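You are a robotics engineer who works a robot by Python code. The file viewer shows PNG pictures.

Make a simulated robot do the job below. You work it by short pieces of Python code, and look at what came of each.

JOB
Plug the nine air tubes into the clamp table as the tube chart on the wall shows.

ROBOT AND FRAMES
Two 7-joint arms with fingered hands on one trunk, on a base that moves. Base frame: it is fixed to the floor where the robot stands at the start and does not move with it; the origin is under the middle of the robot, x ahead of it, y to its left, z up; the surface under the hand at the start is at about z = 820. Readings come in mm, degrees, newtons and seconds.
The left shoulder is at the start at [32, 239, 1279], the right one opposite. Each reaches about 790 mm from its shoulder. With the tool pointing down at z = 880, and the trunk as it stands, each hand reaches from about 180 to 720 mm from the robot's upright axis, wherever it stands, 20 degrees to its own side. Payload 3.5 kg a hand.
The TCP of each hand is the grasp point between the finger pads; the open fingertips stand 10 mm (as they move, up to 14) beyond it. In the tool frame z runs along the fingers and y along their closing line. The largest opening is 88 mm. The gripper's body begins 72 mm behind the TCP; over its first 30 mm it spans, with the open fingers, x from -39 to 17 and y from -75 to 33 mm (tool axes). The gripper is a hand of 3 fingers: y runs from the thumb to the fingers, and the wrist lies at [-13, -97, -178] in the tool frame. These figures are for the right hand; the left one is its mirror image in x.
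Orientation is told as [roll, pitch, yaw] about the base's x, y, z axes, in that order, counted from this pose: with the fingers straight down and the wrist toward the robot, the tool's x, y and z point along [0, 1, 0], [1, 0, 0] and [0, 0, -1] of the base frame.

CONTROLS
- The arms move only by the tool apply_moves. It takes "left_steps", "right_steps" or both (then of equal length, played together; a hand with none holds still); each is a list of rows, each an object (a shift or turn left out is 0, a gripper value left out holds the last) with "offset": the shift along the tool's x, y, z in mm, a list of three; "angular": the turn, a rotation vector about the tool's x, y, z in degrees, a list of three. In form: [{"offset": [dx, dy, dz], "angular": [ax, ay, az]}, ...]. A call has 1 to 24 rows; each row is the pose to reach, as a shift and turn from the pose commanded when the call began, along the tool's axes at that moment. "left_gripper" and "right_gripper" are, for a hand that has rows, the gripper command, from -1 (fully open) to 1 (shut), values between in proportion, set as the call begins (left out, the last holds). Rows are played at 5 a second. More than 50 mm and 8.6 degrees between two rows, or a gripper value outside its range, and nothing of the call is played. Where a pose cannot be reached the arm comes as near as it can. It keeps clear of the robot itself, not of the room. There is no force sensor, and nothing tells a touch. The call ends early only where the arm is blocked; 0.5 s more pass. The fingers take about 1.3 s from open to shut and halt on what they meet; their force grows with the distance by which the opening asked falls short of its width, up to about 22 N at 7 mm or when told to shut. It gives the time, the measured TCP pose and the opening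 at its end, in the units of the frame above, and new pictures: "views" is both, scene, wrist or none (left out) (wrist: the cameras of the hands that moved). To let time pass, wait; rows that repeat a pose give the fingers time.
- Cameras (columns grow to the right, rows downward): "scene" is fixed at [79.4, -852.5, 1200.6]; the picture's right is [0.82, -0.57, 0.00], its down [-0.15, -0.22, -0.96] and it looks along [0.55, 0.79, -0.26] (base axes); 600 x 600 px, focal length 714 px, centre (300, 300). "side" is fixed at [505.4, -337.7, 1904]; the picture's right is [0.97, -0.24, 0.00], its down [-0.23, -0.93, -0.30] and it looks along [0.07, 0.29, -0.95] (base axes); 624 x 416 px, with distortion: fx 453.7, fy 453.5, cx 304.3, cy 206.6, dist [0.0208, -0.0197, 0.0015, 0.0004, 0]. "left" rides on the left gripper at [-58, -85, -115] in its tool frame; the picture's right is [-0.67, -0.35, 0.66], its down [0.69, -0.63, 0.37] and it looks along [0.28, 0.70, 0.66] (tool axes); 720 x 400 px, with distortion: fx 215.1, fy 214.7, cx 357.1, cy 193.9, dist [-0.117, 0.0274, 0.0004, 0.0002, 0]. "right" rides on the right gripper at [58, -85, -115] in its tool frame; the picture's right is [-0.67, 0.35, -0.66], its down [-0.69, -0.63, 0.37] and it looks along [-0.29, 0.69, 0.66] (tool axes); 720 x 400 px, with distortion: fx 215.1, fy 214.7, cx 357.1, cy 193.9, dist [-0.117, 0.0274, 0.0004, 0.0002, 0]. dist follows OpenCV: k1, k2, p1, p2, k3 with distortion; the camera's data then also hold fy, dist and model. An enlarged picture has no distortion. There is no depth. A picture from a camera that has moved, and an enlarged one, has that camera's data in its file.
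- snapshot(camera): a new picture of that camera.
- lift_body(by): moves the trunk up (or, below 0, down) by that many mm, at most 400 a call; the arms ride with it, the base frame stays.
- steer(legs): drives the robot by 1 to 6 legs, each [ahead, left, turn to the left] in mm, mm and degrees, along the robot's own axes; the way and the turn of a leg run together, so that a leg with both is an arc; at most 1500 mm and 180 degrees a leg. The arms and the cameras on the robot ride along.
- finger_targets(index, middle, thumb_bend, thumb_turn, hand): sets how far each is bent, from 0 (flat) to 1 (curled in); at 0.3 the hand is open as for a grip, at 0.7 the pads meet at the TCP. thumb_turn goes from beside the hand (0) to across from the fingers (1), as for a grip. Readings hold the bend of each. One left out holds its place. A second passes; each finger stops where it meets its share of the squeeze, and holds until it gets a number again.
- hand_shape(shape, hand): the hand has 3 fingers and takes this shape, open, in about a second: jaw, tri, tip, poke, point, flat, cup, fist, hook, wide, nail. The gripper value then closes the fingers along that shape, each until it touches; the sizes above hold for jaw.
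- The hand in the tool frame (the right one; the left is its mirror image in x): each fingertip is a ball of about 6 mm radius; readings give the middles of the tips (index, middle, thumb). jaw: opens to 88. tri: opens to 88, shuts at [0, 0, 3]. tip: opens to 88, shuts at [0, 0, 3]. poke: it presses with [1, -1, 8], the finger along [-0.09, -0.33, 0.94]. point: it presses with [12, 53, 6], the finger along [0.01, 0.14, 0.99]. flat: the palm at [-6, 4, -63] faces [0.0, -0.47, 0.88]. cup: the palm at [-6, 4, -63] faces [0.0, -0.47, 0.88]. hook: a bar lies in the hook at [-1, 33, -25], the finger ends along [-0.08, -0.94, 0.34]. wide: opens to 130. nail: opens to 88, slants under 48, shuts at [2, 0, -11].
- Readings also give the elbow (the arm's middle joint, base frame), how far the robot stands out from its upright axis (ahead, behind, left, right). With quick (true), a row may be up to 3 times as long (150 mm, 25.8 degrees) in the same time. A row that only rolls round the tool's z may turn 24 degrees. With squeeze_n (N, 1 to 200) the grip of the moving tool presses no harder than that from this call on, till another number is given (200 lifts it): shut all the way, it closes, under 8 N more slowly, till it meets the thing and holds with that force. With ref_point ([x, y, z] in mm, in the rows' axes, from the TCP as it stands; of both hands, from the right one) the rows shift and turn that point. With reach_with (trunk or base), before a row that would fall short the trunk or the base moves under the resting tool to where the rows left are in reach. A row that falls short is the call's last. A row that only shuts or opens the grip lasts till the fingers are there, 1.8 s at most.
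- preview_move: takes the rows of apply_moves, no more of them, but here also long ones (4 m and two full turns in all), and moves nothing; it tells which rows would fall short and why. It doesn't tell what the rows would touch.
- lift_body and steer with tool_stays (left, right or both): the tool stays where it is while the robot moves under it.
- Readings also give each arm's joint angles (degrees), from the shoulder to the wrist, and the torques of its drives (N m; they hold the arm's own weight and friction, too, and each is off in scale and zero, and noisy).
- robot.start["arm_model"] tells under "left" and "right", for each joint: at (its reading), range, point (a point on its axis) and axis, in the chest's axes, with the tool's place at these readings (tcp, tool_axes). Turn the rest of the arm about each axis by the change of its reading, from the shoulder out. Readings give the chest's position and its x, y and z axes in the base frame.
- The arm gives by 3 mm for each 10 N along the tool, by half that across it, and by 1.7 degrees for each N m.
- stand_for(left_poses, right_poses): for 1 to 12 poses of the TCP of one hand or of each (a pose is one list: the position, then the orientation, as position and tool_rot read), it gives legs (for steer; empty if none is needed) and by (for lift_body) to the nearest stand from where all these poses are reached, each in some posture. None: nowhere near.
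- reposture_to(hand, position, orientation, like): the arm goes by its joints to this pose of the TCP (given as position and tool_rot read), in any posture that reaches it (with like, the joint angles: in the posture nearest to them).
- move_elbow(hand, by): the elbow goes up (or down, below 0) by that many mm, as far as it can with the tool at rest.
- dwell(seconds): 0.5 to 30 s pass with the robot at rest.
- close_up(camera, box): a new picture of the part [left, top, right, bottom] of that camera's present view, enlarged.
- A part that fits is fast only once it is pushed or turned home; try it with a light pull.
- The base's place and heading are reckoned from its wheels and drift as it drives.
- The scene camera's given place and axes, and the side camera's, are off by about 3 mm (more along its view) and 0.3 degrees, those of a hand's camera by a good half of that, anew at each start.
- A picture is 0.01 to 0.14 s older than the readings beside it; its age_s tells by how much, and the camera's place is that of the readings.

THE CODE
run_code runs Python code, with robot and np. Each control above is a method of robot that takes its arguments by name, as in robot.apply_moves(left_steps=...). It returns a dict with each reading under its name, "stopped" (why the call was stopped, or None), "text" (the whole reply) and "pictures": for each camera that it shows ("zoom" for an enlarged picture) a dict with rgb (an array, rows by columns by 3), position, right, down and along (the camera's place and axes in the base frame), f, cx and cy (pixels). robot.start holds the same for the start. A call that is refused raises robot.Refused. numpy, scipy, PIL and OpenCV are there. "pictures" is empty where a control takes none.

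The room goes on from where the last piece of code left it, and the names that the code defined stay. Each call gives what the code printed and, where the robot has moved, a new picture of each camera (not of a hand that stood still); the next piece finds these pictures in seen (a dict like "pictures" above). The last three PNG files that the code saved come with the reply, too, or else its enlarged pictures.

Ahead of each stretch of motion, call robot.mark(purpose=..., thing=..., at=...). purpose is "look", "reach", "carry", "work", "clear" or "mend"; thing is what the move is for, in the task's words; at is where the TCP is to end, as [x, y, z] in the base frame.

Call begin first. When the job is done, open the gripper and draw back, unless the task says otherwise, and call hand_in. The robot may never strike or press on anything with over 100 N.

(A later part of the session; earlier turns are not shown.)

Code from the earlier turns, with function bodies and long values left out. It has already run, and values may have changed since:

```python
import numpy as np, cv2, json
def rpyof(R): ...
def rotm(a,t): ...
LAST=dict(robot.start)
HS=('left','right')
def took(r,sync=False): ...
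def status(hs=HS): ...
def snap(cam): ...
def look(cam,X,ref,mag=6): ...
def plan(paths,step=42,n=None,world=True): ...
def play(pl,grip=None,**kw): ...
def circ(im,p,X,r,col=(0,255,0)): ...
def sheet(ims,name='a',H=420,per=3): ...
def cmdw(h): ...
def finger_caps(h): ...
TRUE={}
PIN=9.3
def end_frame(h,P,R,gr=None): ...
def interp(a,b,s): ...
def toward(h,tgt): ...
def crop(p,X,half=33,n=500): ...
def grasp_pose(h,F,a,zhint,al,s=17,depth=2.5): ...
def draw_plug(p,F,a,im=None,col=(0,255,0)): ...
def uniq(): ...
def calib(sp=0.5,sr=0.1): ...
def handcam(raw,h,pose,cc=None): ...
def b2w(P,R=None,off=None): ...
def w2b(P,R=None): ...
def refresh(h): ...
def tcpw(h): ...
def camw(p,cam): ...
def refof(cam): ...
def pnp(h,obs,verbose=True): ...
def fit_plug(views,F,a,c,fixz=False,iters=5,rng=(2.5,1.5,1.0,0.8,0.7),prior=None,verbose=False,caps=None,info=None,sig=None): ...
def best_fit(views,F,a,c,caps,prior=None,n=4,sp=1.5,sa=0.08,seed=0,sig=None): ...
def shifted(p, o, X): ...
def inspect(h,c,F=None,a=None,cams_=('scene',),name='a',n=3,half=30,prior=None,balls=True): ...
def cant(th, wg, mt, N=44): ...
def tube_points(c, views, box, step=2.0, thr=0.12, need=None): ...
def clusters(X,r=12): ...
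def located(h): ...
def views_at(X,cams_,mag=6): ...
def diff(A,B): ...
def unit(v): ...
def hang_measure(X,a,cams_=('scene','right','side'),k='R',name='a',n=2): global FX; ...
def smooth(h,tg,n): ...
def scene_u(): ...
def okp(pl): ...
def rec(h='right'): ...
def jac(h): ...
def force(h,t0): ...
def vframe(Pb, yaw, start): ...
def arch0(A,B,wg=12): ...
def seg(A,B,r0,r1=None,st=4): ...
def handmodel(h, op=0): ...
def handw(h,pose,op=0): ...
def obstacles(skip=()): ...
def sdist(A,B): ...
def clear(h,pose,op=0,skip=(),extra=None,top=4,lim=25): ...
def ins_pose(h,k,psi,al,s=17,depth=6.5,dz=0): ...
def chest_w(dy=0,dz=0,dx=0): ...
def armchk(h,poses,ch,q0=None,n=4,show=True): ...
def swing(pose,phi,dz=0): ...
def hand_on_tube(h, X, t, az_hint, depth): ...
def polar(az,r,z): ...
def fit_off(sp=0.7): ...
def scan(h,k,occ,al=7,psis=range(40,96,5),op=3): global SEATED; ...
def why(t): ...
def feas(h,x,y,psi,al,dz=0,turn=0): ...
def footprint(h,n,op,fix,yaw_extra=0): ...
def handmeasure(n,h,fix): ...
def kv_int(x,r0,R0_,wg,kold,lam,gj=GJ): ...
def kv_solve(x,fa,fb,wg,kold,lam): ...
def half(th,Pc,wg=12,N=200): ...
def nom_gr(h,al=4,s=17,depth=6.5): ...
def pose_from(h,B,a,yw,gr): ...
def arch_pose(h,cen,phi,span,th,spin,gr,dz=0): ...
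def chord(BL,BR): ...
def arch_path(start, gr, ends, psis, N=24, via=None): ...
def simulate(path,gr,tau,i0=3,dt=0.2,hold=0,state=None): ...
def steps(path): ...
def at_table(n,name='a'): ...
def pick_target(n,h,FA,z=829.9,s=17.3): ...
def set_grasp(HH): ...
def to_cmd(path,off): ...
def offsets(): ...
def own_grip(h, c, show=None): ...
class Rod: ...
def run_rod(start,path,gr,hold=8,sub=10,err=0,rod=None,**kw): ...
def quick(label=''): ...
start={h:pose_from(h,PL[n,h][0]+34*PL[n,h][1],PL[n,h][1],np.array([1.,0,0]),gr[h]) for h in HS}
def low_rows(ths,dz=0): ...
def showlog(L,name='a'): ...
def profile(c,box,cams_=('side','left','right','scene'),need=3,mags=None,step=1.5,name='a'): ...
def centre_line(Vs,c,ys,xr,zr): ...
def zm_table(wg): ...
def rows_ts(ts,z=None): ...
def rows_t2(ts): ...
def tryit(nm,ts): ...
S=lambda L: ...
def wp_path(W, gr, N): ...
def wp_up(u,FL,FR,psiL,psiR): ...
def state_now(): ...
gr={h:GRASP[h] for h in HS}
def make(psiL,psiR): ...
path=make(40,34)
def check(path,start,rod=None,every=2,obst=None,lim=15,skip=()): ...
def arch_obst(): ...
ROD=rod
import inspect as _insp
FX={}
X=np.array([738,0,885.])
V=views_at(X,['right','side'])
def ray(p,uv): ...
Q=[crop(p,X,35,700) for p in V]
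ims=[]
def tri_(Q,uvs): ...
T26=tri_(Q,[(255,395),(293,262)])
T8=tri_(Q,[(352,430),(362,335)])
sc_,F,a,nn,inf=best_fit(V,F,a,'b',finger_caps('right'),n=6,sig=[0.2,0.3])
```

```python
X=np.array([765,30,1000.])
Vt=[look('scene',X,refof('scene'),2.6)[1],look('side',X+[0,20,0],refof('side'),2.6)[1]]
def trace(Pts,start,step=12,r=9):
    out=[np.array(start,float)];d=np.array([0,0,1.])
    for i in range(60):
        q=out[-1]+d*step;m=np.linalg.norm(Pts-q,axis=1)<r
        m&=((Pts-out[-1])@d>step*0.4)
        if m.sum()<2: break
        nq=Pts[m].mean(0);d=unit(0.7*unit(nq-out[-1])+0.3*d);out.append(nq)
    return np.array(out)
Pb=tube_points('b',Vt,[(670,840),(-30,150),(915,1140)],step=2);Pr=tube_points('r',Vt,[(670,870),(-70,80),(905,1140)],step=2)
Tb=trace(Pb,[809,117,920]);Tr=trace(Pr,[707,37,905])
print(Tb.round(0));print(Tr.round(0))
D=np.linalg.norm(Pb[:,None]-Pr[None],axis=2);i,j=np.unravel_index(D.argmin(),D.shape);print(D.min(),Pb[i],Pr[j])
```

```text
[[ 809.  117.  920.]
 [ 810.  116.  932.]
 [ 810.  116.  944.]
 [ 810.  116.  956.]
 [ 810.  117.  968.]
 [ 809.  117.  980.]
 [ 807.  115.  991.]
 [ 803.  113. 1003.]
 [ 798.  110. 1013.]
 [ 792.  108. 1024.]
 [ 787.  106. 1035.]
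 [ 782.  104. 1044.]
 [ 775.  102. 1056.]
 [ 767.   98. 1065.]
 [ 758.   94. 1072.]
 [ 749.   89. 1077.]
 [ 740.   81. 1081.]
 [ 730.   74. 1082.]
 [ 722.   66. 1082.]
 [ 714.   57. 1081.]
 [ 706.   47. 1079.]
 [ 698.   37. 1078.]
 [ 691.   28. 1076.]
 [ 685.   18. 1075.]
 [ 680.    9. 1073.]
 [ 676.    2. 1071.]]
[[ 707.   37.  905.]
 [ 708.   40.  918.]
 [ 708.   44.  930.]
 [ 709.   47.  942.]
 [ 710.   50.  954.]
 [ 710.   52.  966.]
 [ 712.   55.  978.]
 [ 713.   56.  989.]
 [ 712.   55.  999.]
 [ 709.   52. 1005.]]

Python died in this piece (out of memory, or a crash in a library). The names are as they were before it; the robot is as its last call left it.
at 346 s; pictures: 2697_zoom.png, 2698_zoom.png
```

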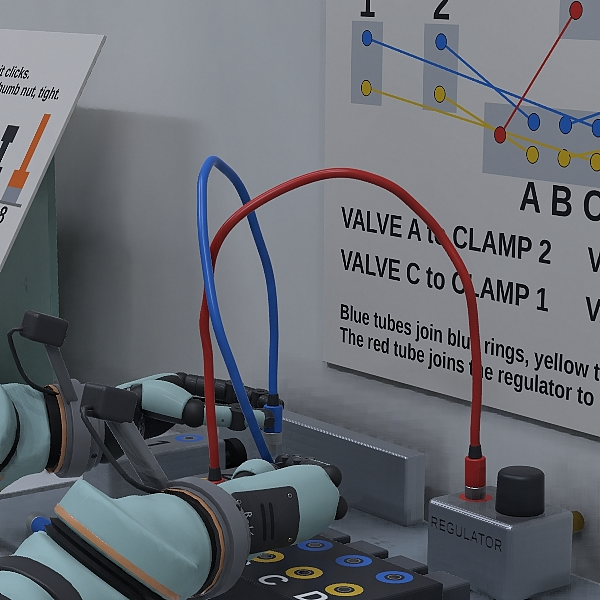

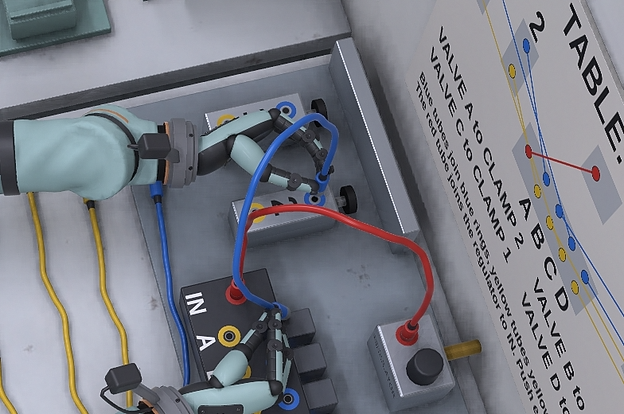

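```python
from scipy.spatial import cKDTree
def trace(Pts,start,step=12,r=9,d=(0,0,1.)):
    out=[np.array(start,float)];d=np.array(d,float)
    for i in range(60):
        q=out[-1]+d*step;m=np.linalg.norm(Pts-q,axis=1)<r
        m&=((Pts-out[-1])@d>step*0.4)
        if m.sum()<2: break
        nq=Pts[m].mean(0);d=unit(0.7*unit(nq-out[-1])+0.3*d);out.append(nq)
    return np.array(out)
X=np.array([765,30,1000.])
Vt=[look('scene',X,refof('scene'),2.6)[1],look('side',X+[0,20,0],refof('side'),2.6)[1],FX['right'][0](camw(snap('right'),'right'))]
Pb=tube_points('b',Vt,[(670,840),(-30,150),(905,1140)],step=2);Pr=tube_points('r',Vt,[(670,870),(-70,80),(905,1140)],step=2)
print(len(Pb),len(Pr))
Tb=trace(Pb,[725,5.5,905],d=(-.45,0,.87));Tr=trace(Pr,[707,37,905])
print(Tb.round(0).tolist());print(Tr.round(0).tolist())
d,j=cKDTree(Pr).query(Pb);i=d.argmin();print(d.min(),Pb[i],Pr[j[i]])
```

```text
2312 2199
[[725.0, 6.0, 905.0], [719.0, 5.0, 916.0], [713.0, 4.0, 928.0], [707.0, 3.0, 939.0], [702.0, 2.0, 950.0], [697.0, 2.0, 962.0], [693.0, 3.0, 973.0], [688.0, 4.0, 986.0], [685.0, 7.0, 998.0], [684.0, 11.0, 1009.0], [685.0, 17.0, 1019.0], [687.0, 23.0, 1030.0], [690.0, 30.0, 1040.0], [693.0, 37.0, 1050.0], [697.0, 44.0, 1059.0], [702.0, 52.0, 1067.0], [709.0, 60.0, 1074.0], [716.0, 66.0, 1081.0], [724.0, 73.0, 1083.0], [732.0, 81.0, 1082.0], [741.0, 87.0, 1078.0], [750.0, 93.0, 1072.0], [759.0, 99.0, 1066.0], [768.0, 103.0, 1059.0], [774.0, 106.0, 1052.0], [778.0, 109.0, 1044.0]]
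[[707.0, 37.0, 905.0], [707.0, 40.0, 918.0], [707.0, 42.0, 930.0], [707.0, 43.0, 943.0], [707.0, 45.0, 955.0], [706.0, 45.0, 968.0], [706.0, 46.0, 980.0], [706.0, 47.0, 991.0], [704.0, 46.0, 999.0]]
2.0 [ 690   24 1035] [ 692   24 1035]
at 349 s; pictures: 2699_zoom.png, 2700_zoom.png
```

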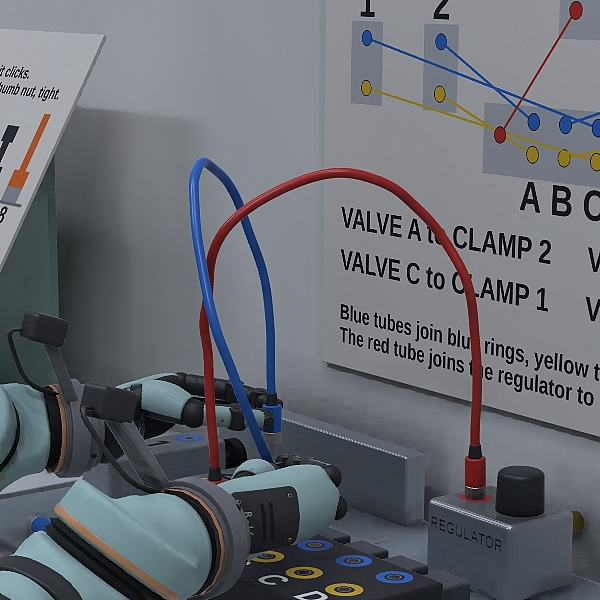

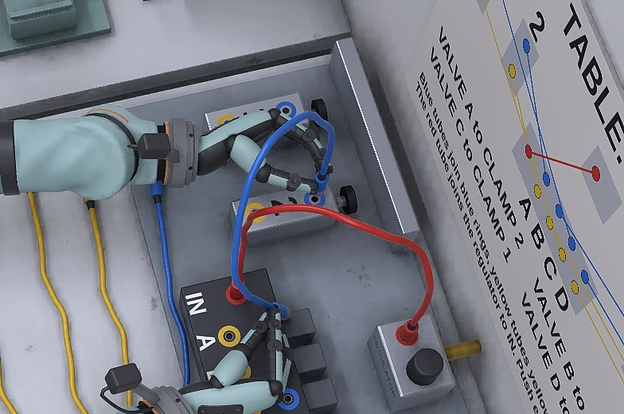

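```python
FR,aR=F.copy(),a.copy()
r=robot.snapshot(camera='right');print({k:r[k] for k in r if 'opening' in k or k=='time_s'})
inspect('left','b',name=None,n=1)
for i in range(2):
    V=views_at(FR+17*aR,['right','side'])
    sc_,F,a,nn,inf=best_fit(V,FR,aR,'b',finger_caps('right'),n=2,sig=[0.2,0.3]);print(sc_,nn,F,a)
```

```text
{}
  pnp left 1 d [ 0.12  0.09  0.06  0.   -0.   -0.  ] rms 0.03
  left score 49/61 {'left': 26, 'scene': 35} off [ 0.22 -0.21 -0.01  0.04] sd [0.42 0.48 0.24 0.13 0.18]
    F [807.48 114.05 885.46] a [0.01 0.05 1.  ] | s at TCP 18.6 yz [0.57 6.23] alpha 5.9 side 2.2
30.103409823827974 39 [744.2    6.18 870.69] [-0.48 -0.02  0.88]
28.025809396638223 38 [744.18   6.2  870.78] [-0.48 -0.02  0.87]
at 363 s; pictures: 2714_zoom.png, 2716_zoom.png, 2717_zoom.png
```

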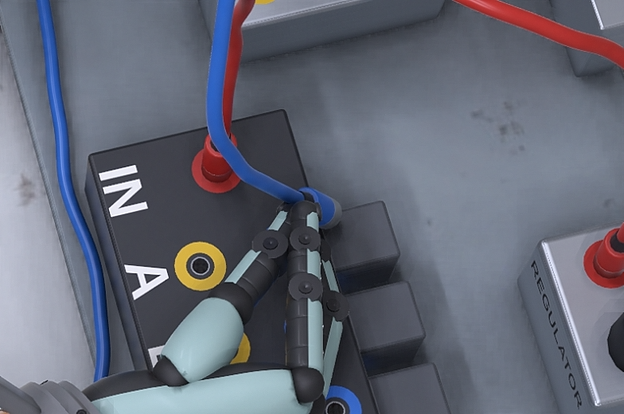

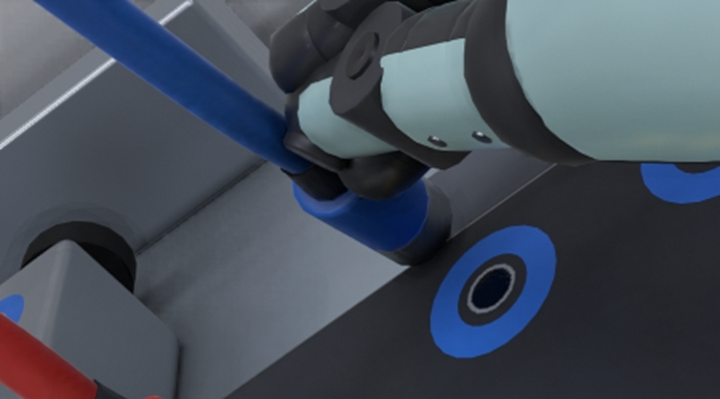

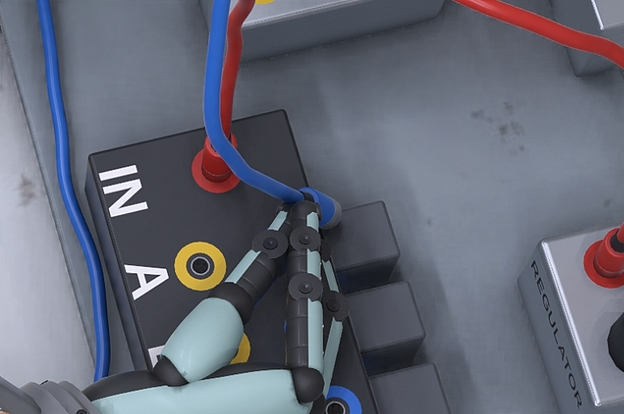

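```python
FR=np.array([744.2,6.2,870.7]);aR=unit(np.array([-0.48,-0.02,0.877]))
def plug_obst(F,a,T=None):
    o=[seg(F,F+21*a,6.4,6.4,2),seg(F+26*a,F+34*a,4,3.5,2),seg(F+34*a,F+110*a,3,3,3)]
    return np.vstack(o)
def regrasp_pose(az,beta,roll,s=17,depth=1.8):
    z=np.array([np.cos(np.radians(az))*np.cos(np.radians(beta)),np.sin(np.radians(az))*np.cos(np.radians(beta)),-np.sin(np.radians(beta))])
    x=unit(np.array([0,0,1.])-z*z[2]);x=rotm(z,np.radians(-roll))@x;R=np.stack([x,np.cross(z,x),z],1)
    at=R.T@aR
    return FR+aR*s-R@[0,-0.5,depth],R,np.degrees(np.arcsin(-at[2])),np.degrees(np.arcsin(at[1]))
for az in (50,60,70):
  for beta in (5,10,15):
    for roll in (0,10,18,24):
        P,R,al,sd=regrasp_pose(az,beta,roll)
        cl=clear('right',(P,R),op=7,top=2)
        if cl[0][0]>0: print(az,beta,roll,'al %.0f side %.0f'%(al,sd),cl,why(okp({'right':[w2b(*toward('right',(P,R)))]})[1]))
```

```text
50 10 0 al 28 side -21 [(4.4, 'middle', 'valve'), (4.7, 'palm', 'valve')] ok
50 15 0 al 33 side -21 [(5.5, 'middle', 'valve'), (8.5, 'thumb', 'plug IN')] ok
50 15 10 al 33 side -13 [(8.4, 'palm', 'valve'), (8.6, 'middle', 'valve')] ok
50 15 18 al 33 side -6 [(4.2, 'thumb', 'valve'), (4.3, 'palm', 'valve')] ok
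50 15 24 al 33 side -1 [(0.9, 'thumb', 'valve'), (1.3, 'palm', 'valve')] ok
60 10 0 al 24 side -24 [(4.3, 'palm', 'valve'), (5.2, 'flange', 'valve')] ok
60 15 0 al 28 side -24 [(6.6, 'middle', 'valve'), (11.6, 'flange', 'valve')] ok
60 15 10 al 28 side -15 [(3.7, 'flange', 'valve'), (6.7, 'palm', 'valve')] ok
70 15 0 al 24 side -26 [(1.7, 'flange', 'valve'), (7.5, 'middle', 'valve')] ok
at 369 s; pictures: scene, side
```

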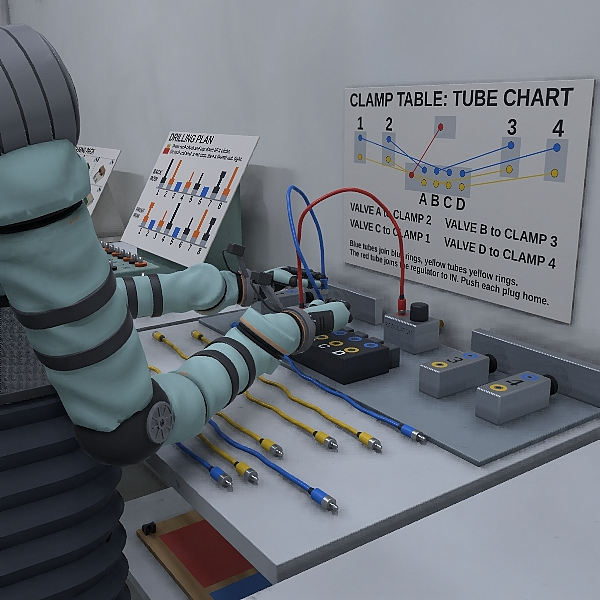

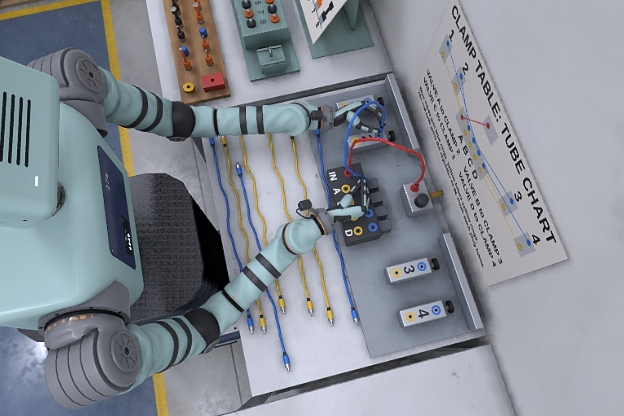

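```python
EX={'blue':plug_obst(FR,aR)}
P,R,al,sd=regrasp_pose(56,14,12,s=17.5,depth=1.5);P=P+1.8*R[:,1];TG=(P,R);print(al,sd,P,rpyof(R))
P0_,R0_=TRUE['right']
way=[(P0_-3*R0_[:,2],R0_),(P-11*R[:,2]+[0,0,5],interp((P,R0_),(P,R),0.8)[1]),(P-5*R[:,2]+[0,0,1],R),TG]
prev=TRUE['right']
for w in way:
    for s_ in (0.5,1):
        q=interp(prev,w,s_);print(q[0].round(1),clear('right',q,op=8,extra=EX,top=4))
    prev=w
print(clear('right',TG,op=0,extra=EX,top=4))
print(cmdw('right')[0],tcpw('right')[0],TRUE['right'][0])
```

```text
29.255873276539553 -12.457930926264138 [736.92   3.48 886.87] [ 75.7  -11.64 -31.06]
[721.   -8.1 906. ] [(7.9, 'thumb', 'blue'), (16.7, 'palm', 'valve'), (20.8, 'thumb', 'plug IN'), (21.2, 'thumb', 'tube red')]
[720.2  -9.4 906.1] [(8.6, 'thumb', 'blue'), (16.9, 'palm', 'valve'), (22.0, 'thumb', 'plug IN'), (22.2, 'middle', 'valve')]
[725.6  -7.4 900.3] [(7.5, 'thumb', 'blue'), (14.4, 'palm', 'valve'), (19.2, 'middle', 'valve'), (19.2, 'thumb', 'plug IN')]
[730.9  -5.4 894.5] [(5.8, 'thumb', 'blue'), (11.7, 'palm', 'valve'), (14.2, 'flange', 'valve'), (15.4, 'middle', 'valve')]
[732.6  -3.  891.8] [(4.9, 'thumb', 'blue'), (9.6, 'palm', 'valve'), (11.8, 'flange', 'valve'), (12.7, 'thumb', 'valve')]
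[734.2  -0.5 889.1] [(4.4, 'thumb', 'blue'), (7.7, 'palm', 'valve'), (9.4, 'flange', 'valve'), (9.9, 'thumb', 'valve')]
[735.6   1.5 888. ] [(4.3, 'thumb', 'blue'), (6.4, 'palm', 'valve'), (7.8, 'flange', 'valve'), (8.8, 'thumb', 'valve')]
[736.9   3.5 886.9] [(4.6, 'middle', 'blue'), (5.0, 'palm', 'valve'), (6.3, 'flange', 'valve'), (7.7, 'thumb', 'valve')]
[(-3.2, 'thumb', 'blue'), (5.0, 'palm', 'valve'), (6.3, 'flange', 'valve'), (7.0, 'middle', 'valve')]
[721.26  -7.19 903.5 ] [721.58  -7.6  906.73] [721.84  -6.9  905.88]
at 369 s; pictures: none, as the robot has not moved
```

```python
robot.mark(purpose='mend',thing='regrip the slipped plug of the blue tube',at=[float(v) for v in w2b(*TG)[0]])
seq=[(P0_-2*R0_[:,2],R0_),way[0],interp(way[0],way[1],0.5),way[1],way[2],interp(way[2],TG,0.6),TG]
pl={'right':[w2b(*toward('right',w)) for w in seq]}
play(pl,grip={'right':0.4},squeeze_n=4)
FX['right']=located('right');print(FX['right'][1],TRUE['right'][0]-TG[0],LAST['right_opening'],LAST['left_opening'],LAST['right_fingertips'])
V=views_at(FR+17*aR,['right','side'])
sc_,F,a,nn,inf=best_fit(V,FR,aR,'b',finger_caps('right'),n=3,sig=[0.2,0.3]);print(sc_,nn,F,a)
P,R=TRUE['right'];print('in tool: s17',R.T@(F+17.5*a-P),'a',R.T@a)
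sheet([draw_plug(crop(p,F+15*a,35,650),F,a) for p in V],'a',H=650,per=2)
```

```text
6 [ 0.48 -0.5  -1.53] 25.7 8.8 [[5.7, 18.3, 3.3], [-9.4, 19.6, 4.0], [-0.5, -18.8, 2.0]]
3.0568357168930187 10 [733.36   4.36 882.56] [-0.74 -0.24  0.63]
in tool: s17 [  7.61 -11.12 -13.46] a [ 0.55 -0.37 -0.75]
at 378 s; pictures: scene, right, left, side, a.png
```

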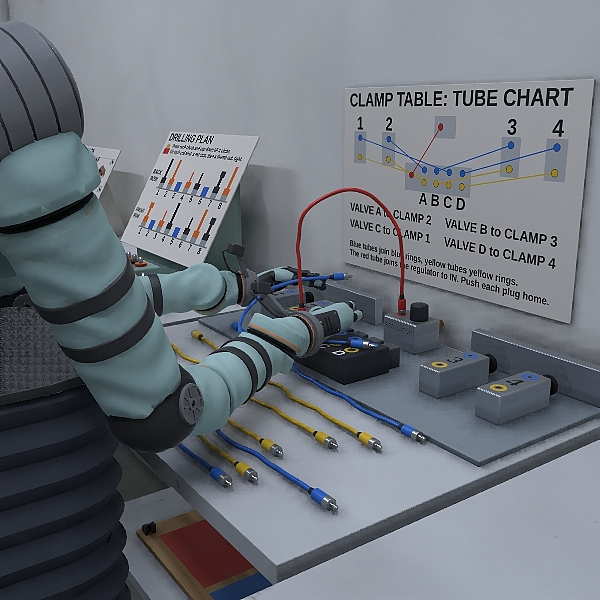

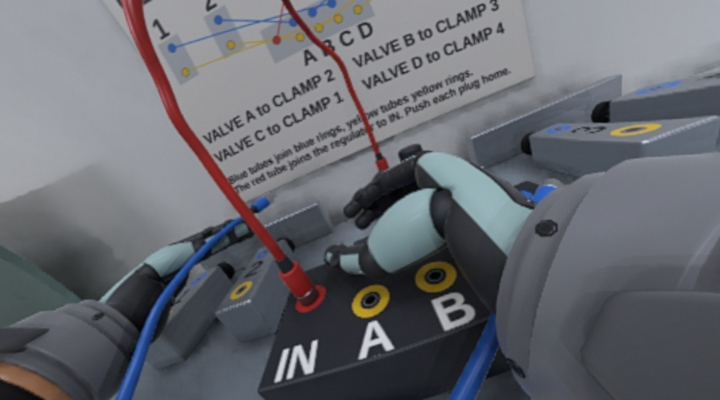

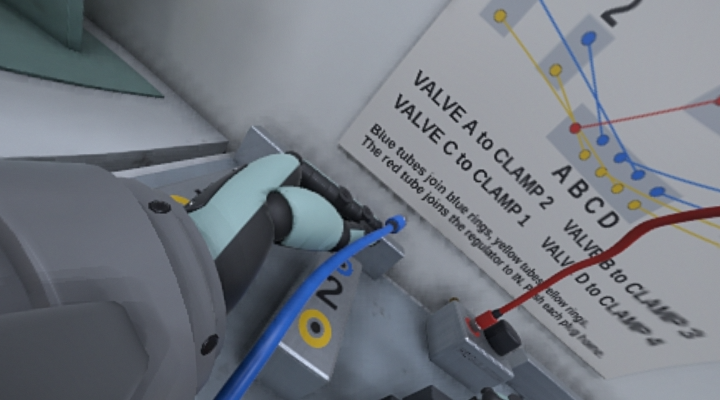

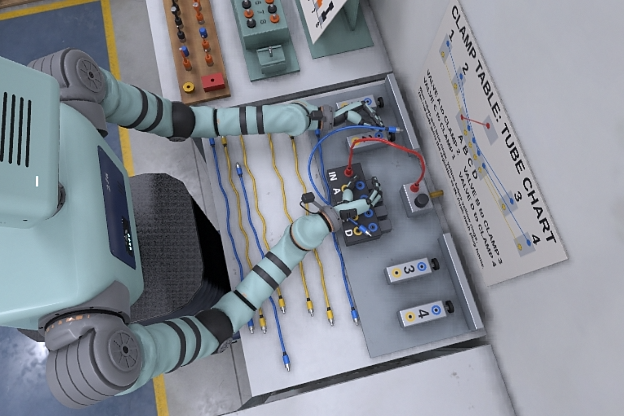

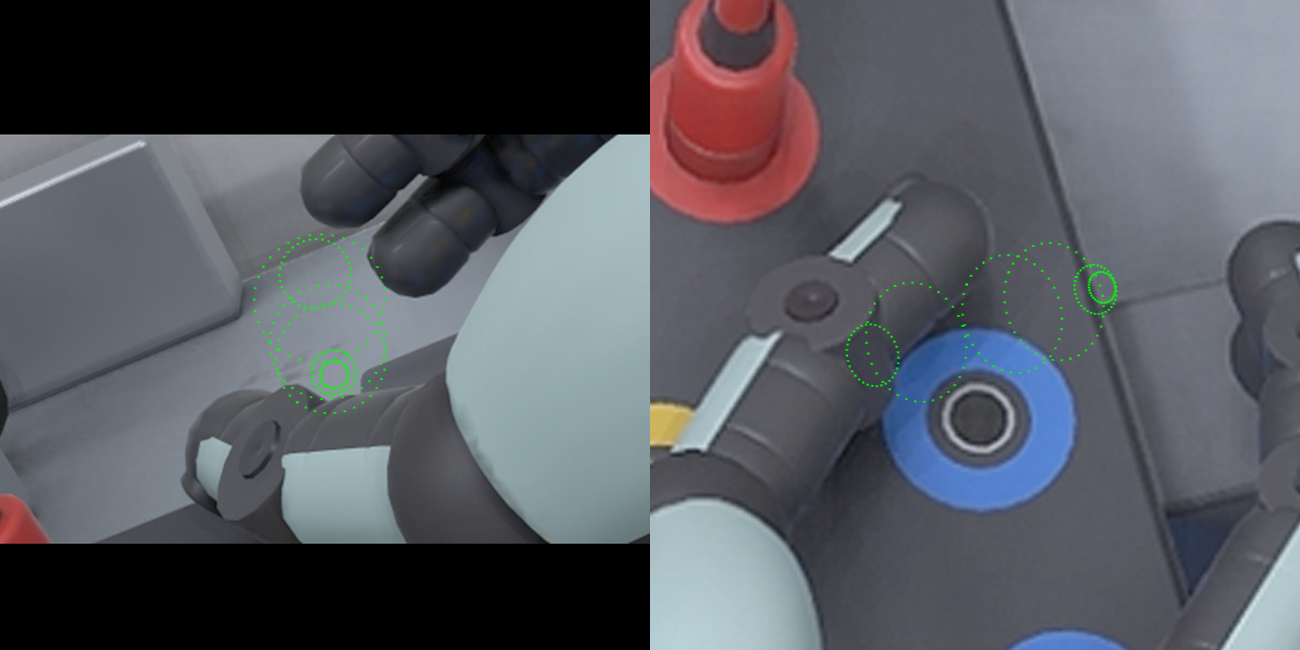

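```python
took(robot.dwell(seconds=0.5));print(LAST['left_opening'],LAST['left_fingertips'],LAST['right_opening'])
ims=[]
for cam,X,hf in (('left',[815,110,910],50),('scene',[815,110,905],60),('side',[805,115,905],60),('scene',[700,-100,875],70),('side',[700,-90,875],70),('side',[680,20,860],150)):
    X=np.array(X,float);p=look(cam,X,refof(cam),4 if hf<100 else 3)[1];ims.append(crop(p,X,hf,560)['rgb'])
sheet(ims,'a',H=560,per=3)
```

```text
0.3 [[-5.5, 1.7, 4.0], [9.3, 0.4, 3.6], [-0.4, -2.2, 3.1]] 25.7
at 378 s; pictures: scene, side, a.png
```

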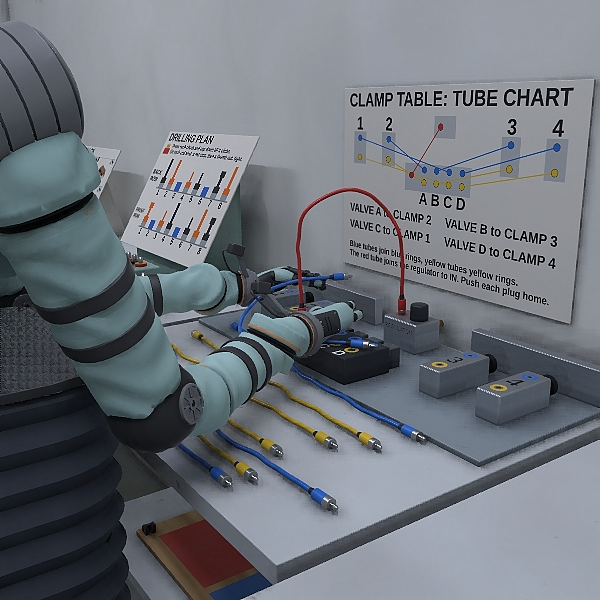

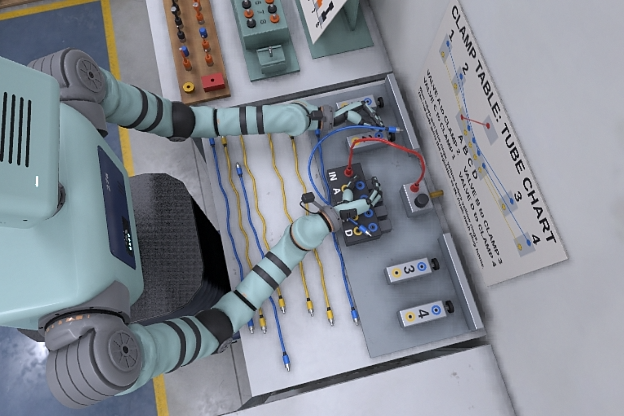

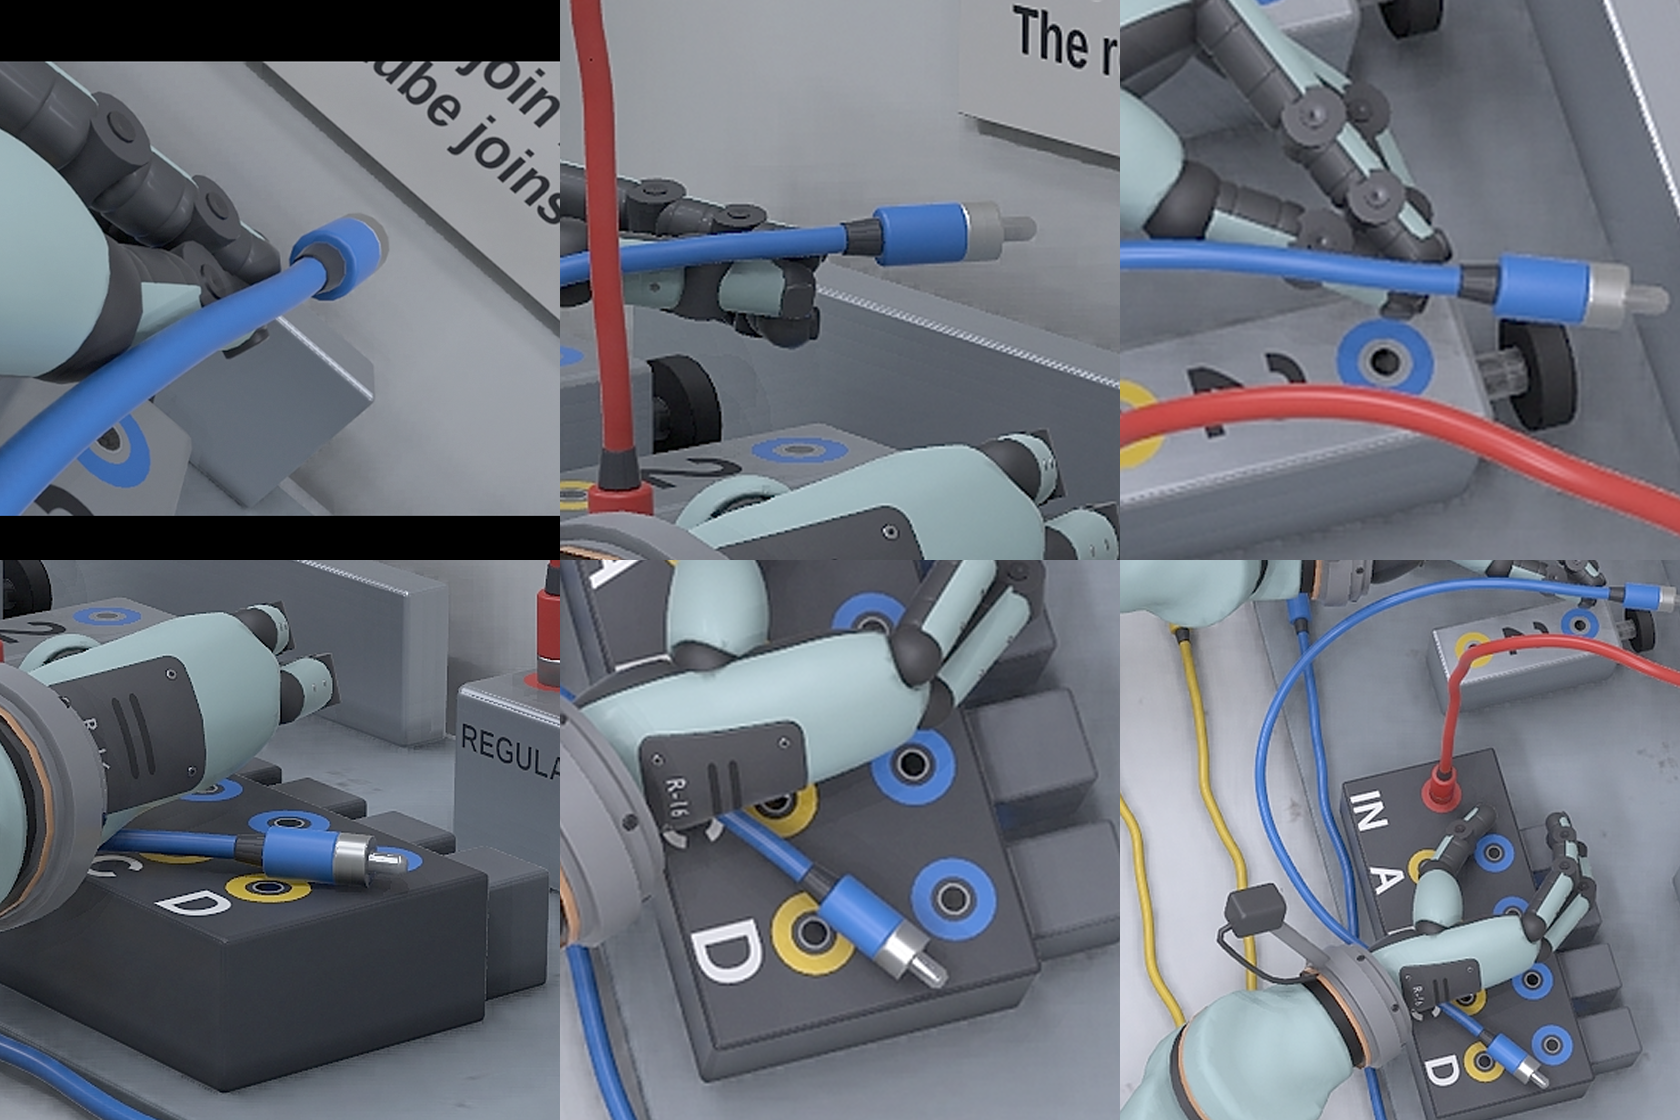

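```python
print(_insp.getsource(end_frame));print(type(ROD),ROD.wg,ROD.tau,ROD.L,ROD.obst is None)
import copy
try:
    print(start['left'][0],path['left'][0][0])
except Exception as e: print(e)
rod=copy.deepcopy(ROD);print(rod.P[0],rod.P[-1],rod.P[12])
st0={h:path[h][0] for h in HS}
rod.obst=arch_obst()
o=run_rod(st0,path,gr,hold=4,rod=rod)
for i in range(0,len(o),2): print(i,'L',(o[i]['mL']/0.41).round(1),'R',(o[i]['mR']/0.41).round(1),'gap red %.0f'%cKDTree(rod.obst).query(np.vstack([o[i]['P'],0.5*(o[i]['P'][1:]+o[i]['P'][:-1])]))[0].min())
print(LAST['left_joint torques'])
```

```text
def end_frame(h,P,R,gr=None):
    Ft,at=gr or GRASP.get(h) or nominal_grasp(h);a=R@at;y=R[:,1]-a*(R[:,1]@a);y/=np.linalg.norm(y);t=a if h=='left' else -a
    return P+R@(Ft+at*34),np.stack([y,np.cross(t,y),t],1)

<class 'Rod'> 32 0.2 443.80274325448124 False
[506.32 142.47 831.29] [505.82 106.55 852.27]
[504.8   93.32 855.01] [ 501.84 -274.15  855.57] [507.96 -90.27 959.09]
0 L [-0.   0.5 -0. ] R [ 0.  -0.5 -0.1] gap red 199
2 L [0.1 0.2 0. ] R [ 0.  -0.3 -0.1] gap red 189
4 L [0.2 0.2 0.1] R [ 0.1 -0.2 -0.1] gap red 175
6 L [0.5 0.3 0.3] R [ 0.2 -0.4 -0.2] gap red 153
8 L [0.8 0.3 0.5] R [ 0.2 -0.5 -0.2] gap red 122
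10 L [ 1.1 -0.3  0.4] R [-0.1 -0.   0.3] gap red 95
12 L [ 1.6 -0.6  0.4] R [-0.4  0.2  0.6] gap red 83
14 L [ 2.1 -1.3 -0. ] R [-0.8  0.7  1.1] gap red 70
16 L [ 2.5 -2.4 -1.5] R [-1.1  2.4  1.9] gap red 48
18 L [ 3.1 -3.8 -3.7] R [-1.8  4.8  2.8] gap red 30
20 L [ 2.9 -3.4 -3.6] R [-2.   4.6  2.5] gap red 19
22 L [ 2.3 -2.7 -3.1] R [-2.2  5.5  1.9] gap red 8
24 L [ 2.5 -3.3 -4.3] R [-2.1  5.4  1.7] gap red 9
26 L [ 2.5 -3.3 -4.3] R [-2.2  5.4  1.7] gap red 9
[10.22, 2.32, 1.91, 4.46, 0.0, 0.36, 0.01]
at 378 s; pictures: none, as the robot has not moved
```

```python
def tri_fit(X,cams_,uvs,c='b',half=70,n=560,mag=4,name='a'):
    V=views_at(np.array(X,float),cams_,mag);return V
# right plug on the block
V=views_at(np.array([702,-112,874.]),['scene','side'],6)
best=None
for F0,a0 in (([708,-124,874],[-0.5,0.85,0]),([706,-128,874],[-0.45,0.88,0]),([710,-120,874],[-0.55,0.82,0])):
    r_=best_fit(V,np.array(F0,float),unit(np.array(a0,float)),'b',None,n=3,sig=[0.2,0.2])
    if best is None or r_[0]>best[0]: best=r_
_,FR,aR,nn,inf=best;print(best[0],nn,FR,aR)
ims=[draw_plug(crop(p,FR+15*aR,35,500),FR,aR) for p in V]
V=views_at(np.array([835,100,916.]),['scene','side'],6)
Q=[crop(p,np.array([835,100,916.]),40,500) for p in V]
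best=None
for F0,a0 in (([846,98,917],[-0.95,0.3,-0.05]),([850,100,915],[-0.95,0.3,-0.05]),([842,102,917],[-0.95,0.3,0]),([848,104,915],[-0.95,0.3,0])):
    r_=best_fit(V,np.array(F0,float),unit(np.array(a0,float)),'b',None,n=3,sig=[0.2,0.2])
    if best is None or r_[0]>best[0]: best=r_
_,FL,aL,nn,inf=best;print(best[0],nn,FL,aL)
ims+=[draw_plug(q,FL,aL) for q in Q]
sheet(ims,'a',H=500,per=2)
X=np.array([660,20,880.])
Vt=[look('side',X,refof('side'),2.4)[1],FX['right'][0](camw(snap('right'),'right')),camw(snap('left'),'left')]
Pb=tube_points('b',Vt,[(570,830),(-110,160),(832,930)],step=2.5,need=3);print(len(Pb))
for y in range(-40,140,20):
    m=(np.abs(Pb[:,1]-y)<2)&(Pb[:,0]<720)
    if m.any(): print(y,Pb[m].mean(0).round(0),Pb[m].std(0).round(0))
```

```text
58.41174667276634 72 [ 709.47 -123.66  873.95] [-0.58  0.81 -0.01]
74.33477463402615 90 [845.48  95.86 914.26] [-0.94  0.34  0.01]
583
at 378 s; pictures: a.png
```

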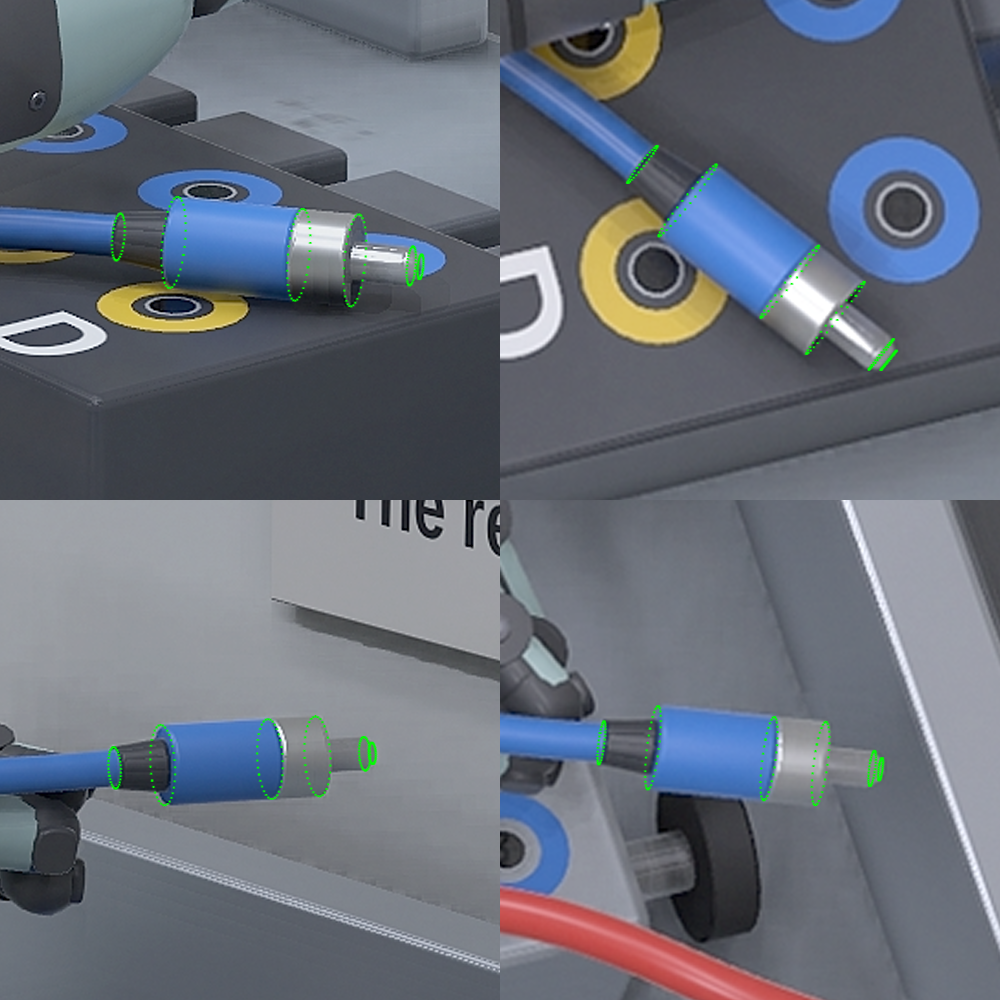

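```python
def pick_at(h,F,a,al=4,s=17.5,depth=3.7,dz=0):
    P,R=grasp_pose(h,F,a,np.array([0,0,-1.]),al,s=s,depth=depth);return P+[0,0,dz],R
Hv=pick_at('right',FR,aR,dz=24);print(Hv[0],rpyof(Hv[1]))
P0_,R0_=TRUE['right']
mid=interp((P0_,R0_),Hv,0.45);mid=(mid[0]+[-3,0,35],mid[1])
way=[toward('right',w) for w in [(P0_+[-2,-3,22],R0_),mid,Hv]]
pl=plan({'right':way},step=30)
print(len(pl['right']),steps(pl),okp(pl)[1])
for p in pl['right'][::2]: print(b2w(*p)[0].round(0),clear('right',b2w(*p),op=8,top=2))
print([k for k in LAST if 'chest' in k])
```

```text
[ 699.4  -109.    901.52] [-4.38  0.   35.46]
20 {'right': (np.float64(11.8), np.float64(5.3))} every row is in reach
[735.   1. 901.] [(14.2, 'flange', 'valve'), (15.2, 'thumb', 'plug IN')]
[730.  -9. 916.] []
[725. -20. 922.] []
[721. -33. 926.] []
[717. -45. 927.] []
[713. -58. 926.] []
[709. -70. 923.] []
[705. -82. 918.] []
[702. -95. 911.] []
[ 699. -106.  903.] [(23.5, 'index', 'valve'), (23.9, 'thumb', 'valve')]
['chest position', 'chest axes']
at 378 s; pictures: scene, side
```

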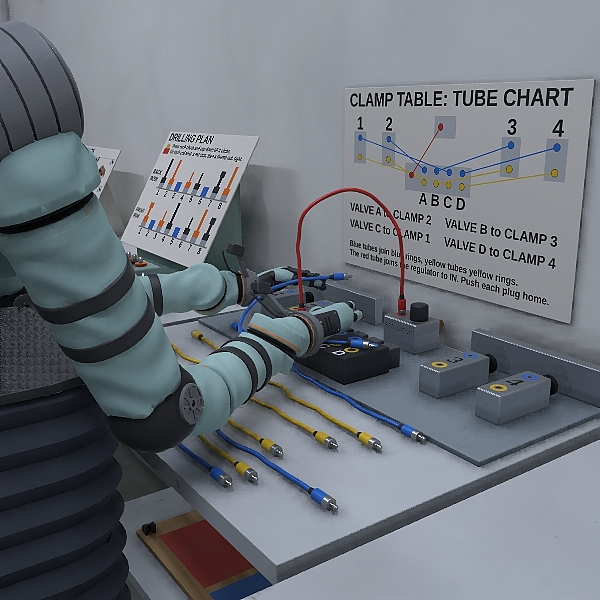

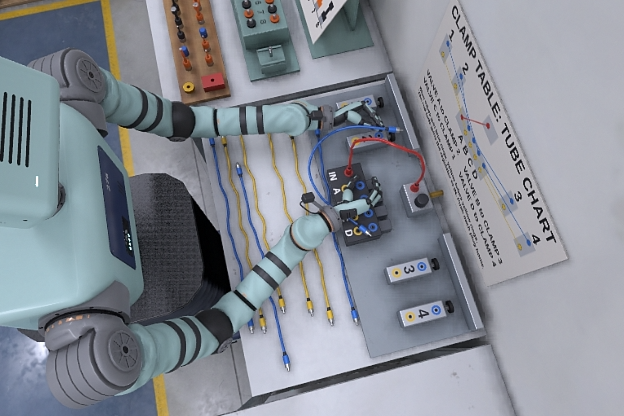

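```python
pl=plan({'right':way},step=40)
robot.mark(purpose='mend',thing='pick the blue tube plug off the valve block',at=[float(v) for v in pl['right'][-1][0]])
play(pl,grip={'right':0.48});status(['right'])
FX['right']=located('right');print(FX['right'][1],TRUE['right'][0])
```

```text
t 382.5 stopped None base [159.8, -41.2, -0.0] chest [157.5, -42.3, 1208.3]
  right [699.1, -108.8, 902.2] [-4.0, 0.1, 35.5] open 23.5 q [89.1, 43.9, -101.8, 94.8, 62.2, -42.0, 69.5] elbow [497.9, -384.2, 1225.6] cmd [ 697.59 -107.97  901.17] [-4.16  0.03 35.58]
14 [ 699.3  -109.26  901.16]
at 393 s; pictures: scene, right, side, 2783_zoom.png, 2784_zoom.png, 2785_zoom.png
```

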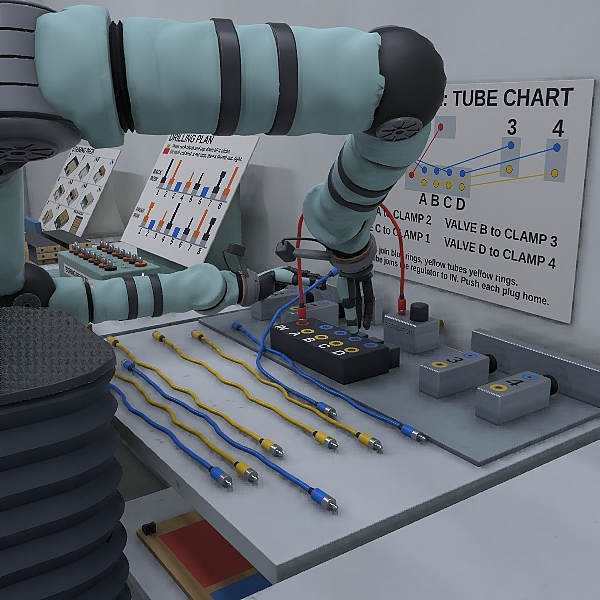

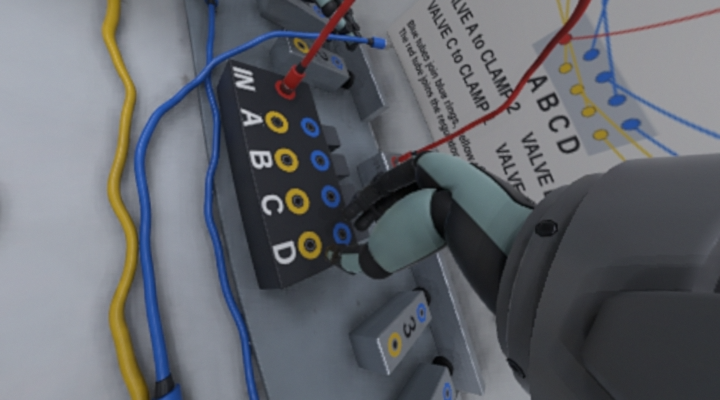

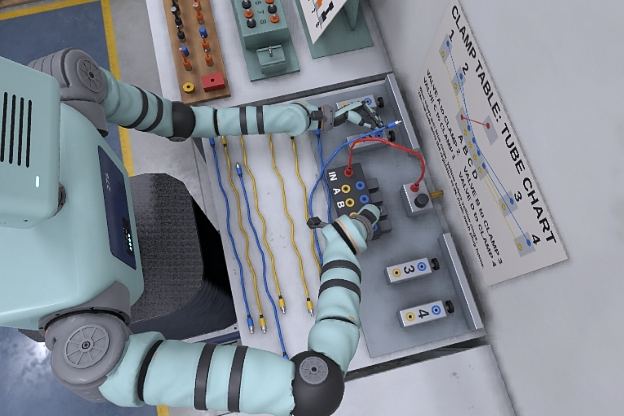

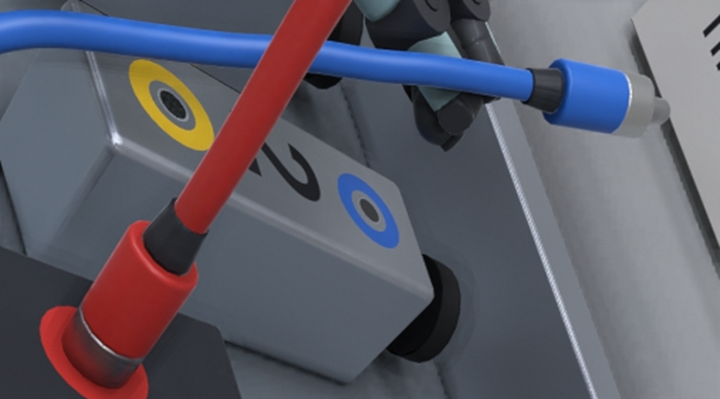

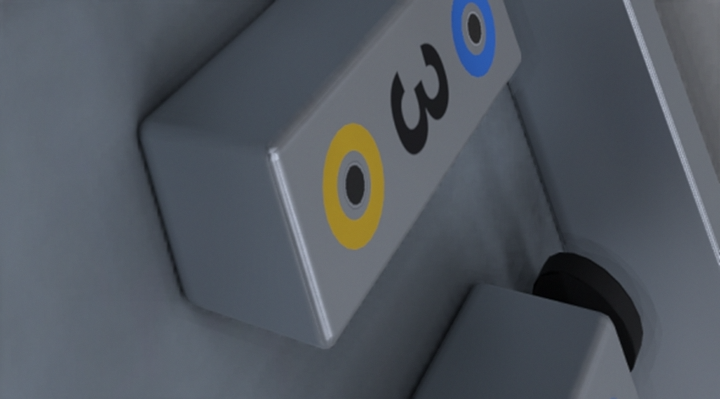

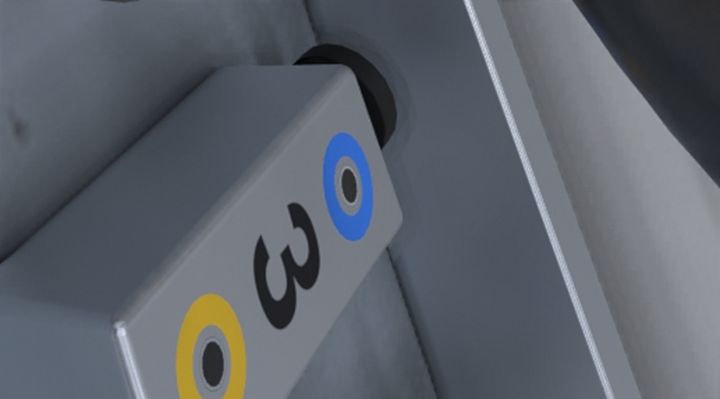

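```python
X=np.array([600,-180,826.])
a_=look('scene',X,refof('scene'),4)[1];b_=look('right',X,refof('right'),2.5)[1]
c_=look('left',np.array([810,120,912.]),refof('left'),2.5)[1];d_=look('side',np.array([760,90,890.]),refof('side'),4)[1]
sheet([a_['rgb'],b_['rgb'],c_['rgb'],d_['rgb']],'a',H=520,per=2)
```

```text
at 397 s; pictures: a.png
```

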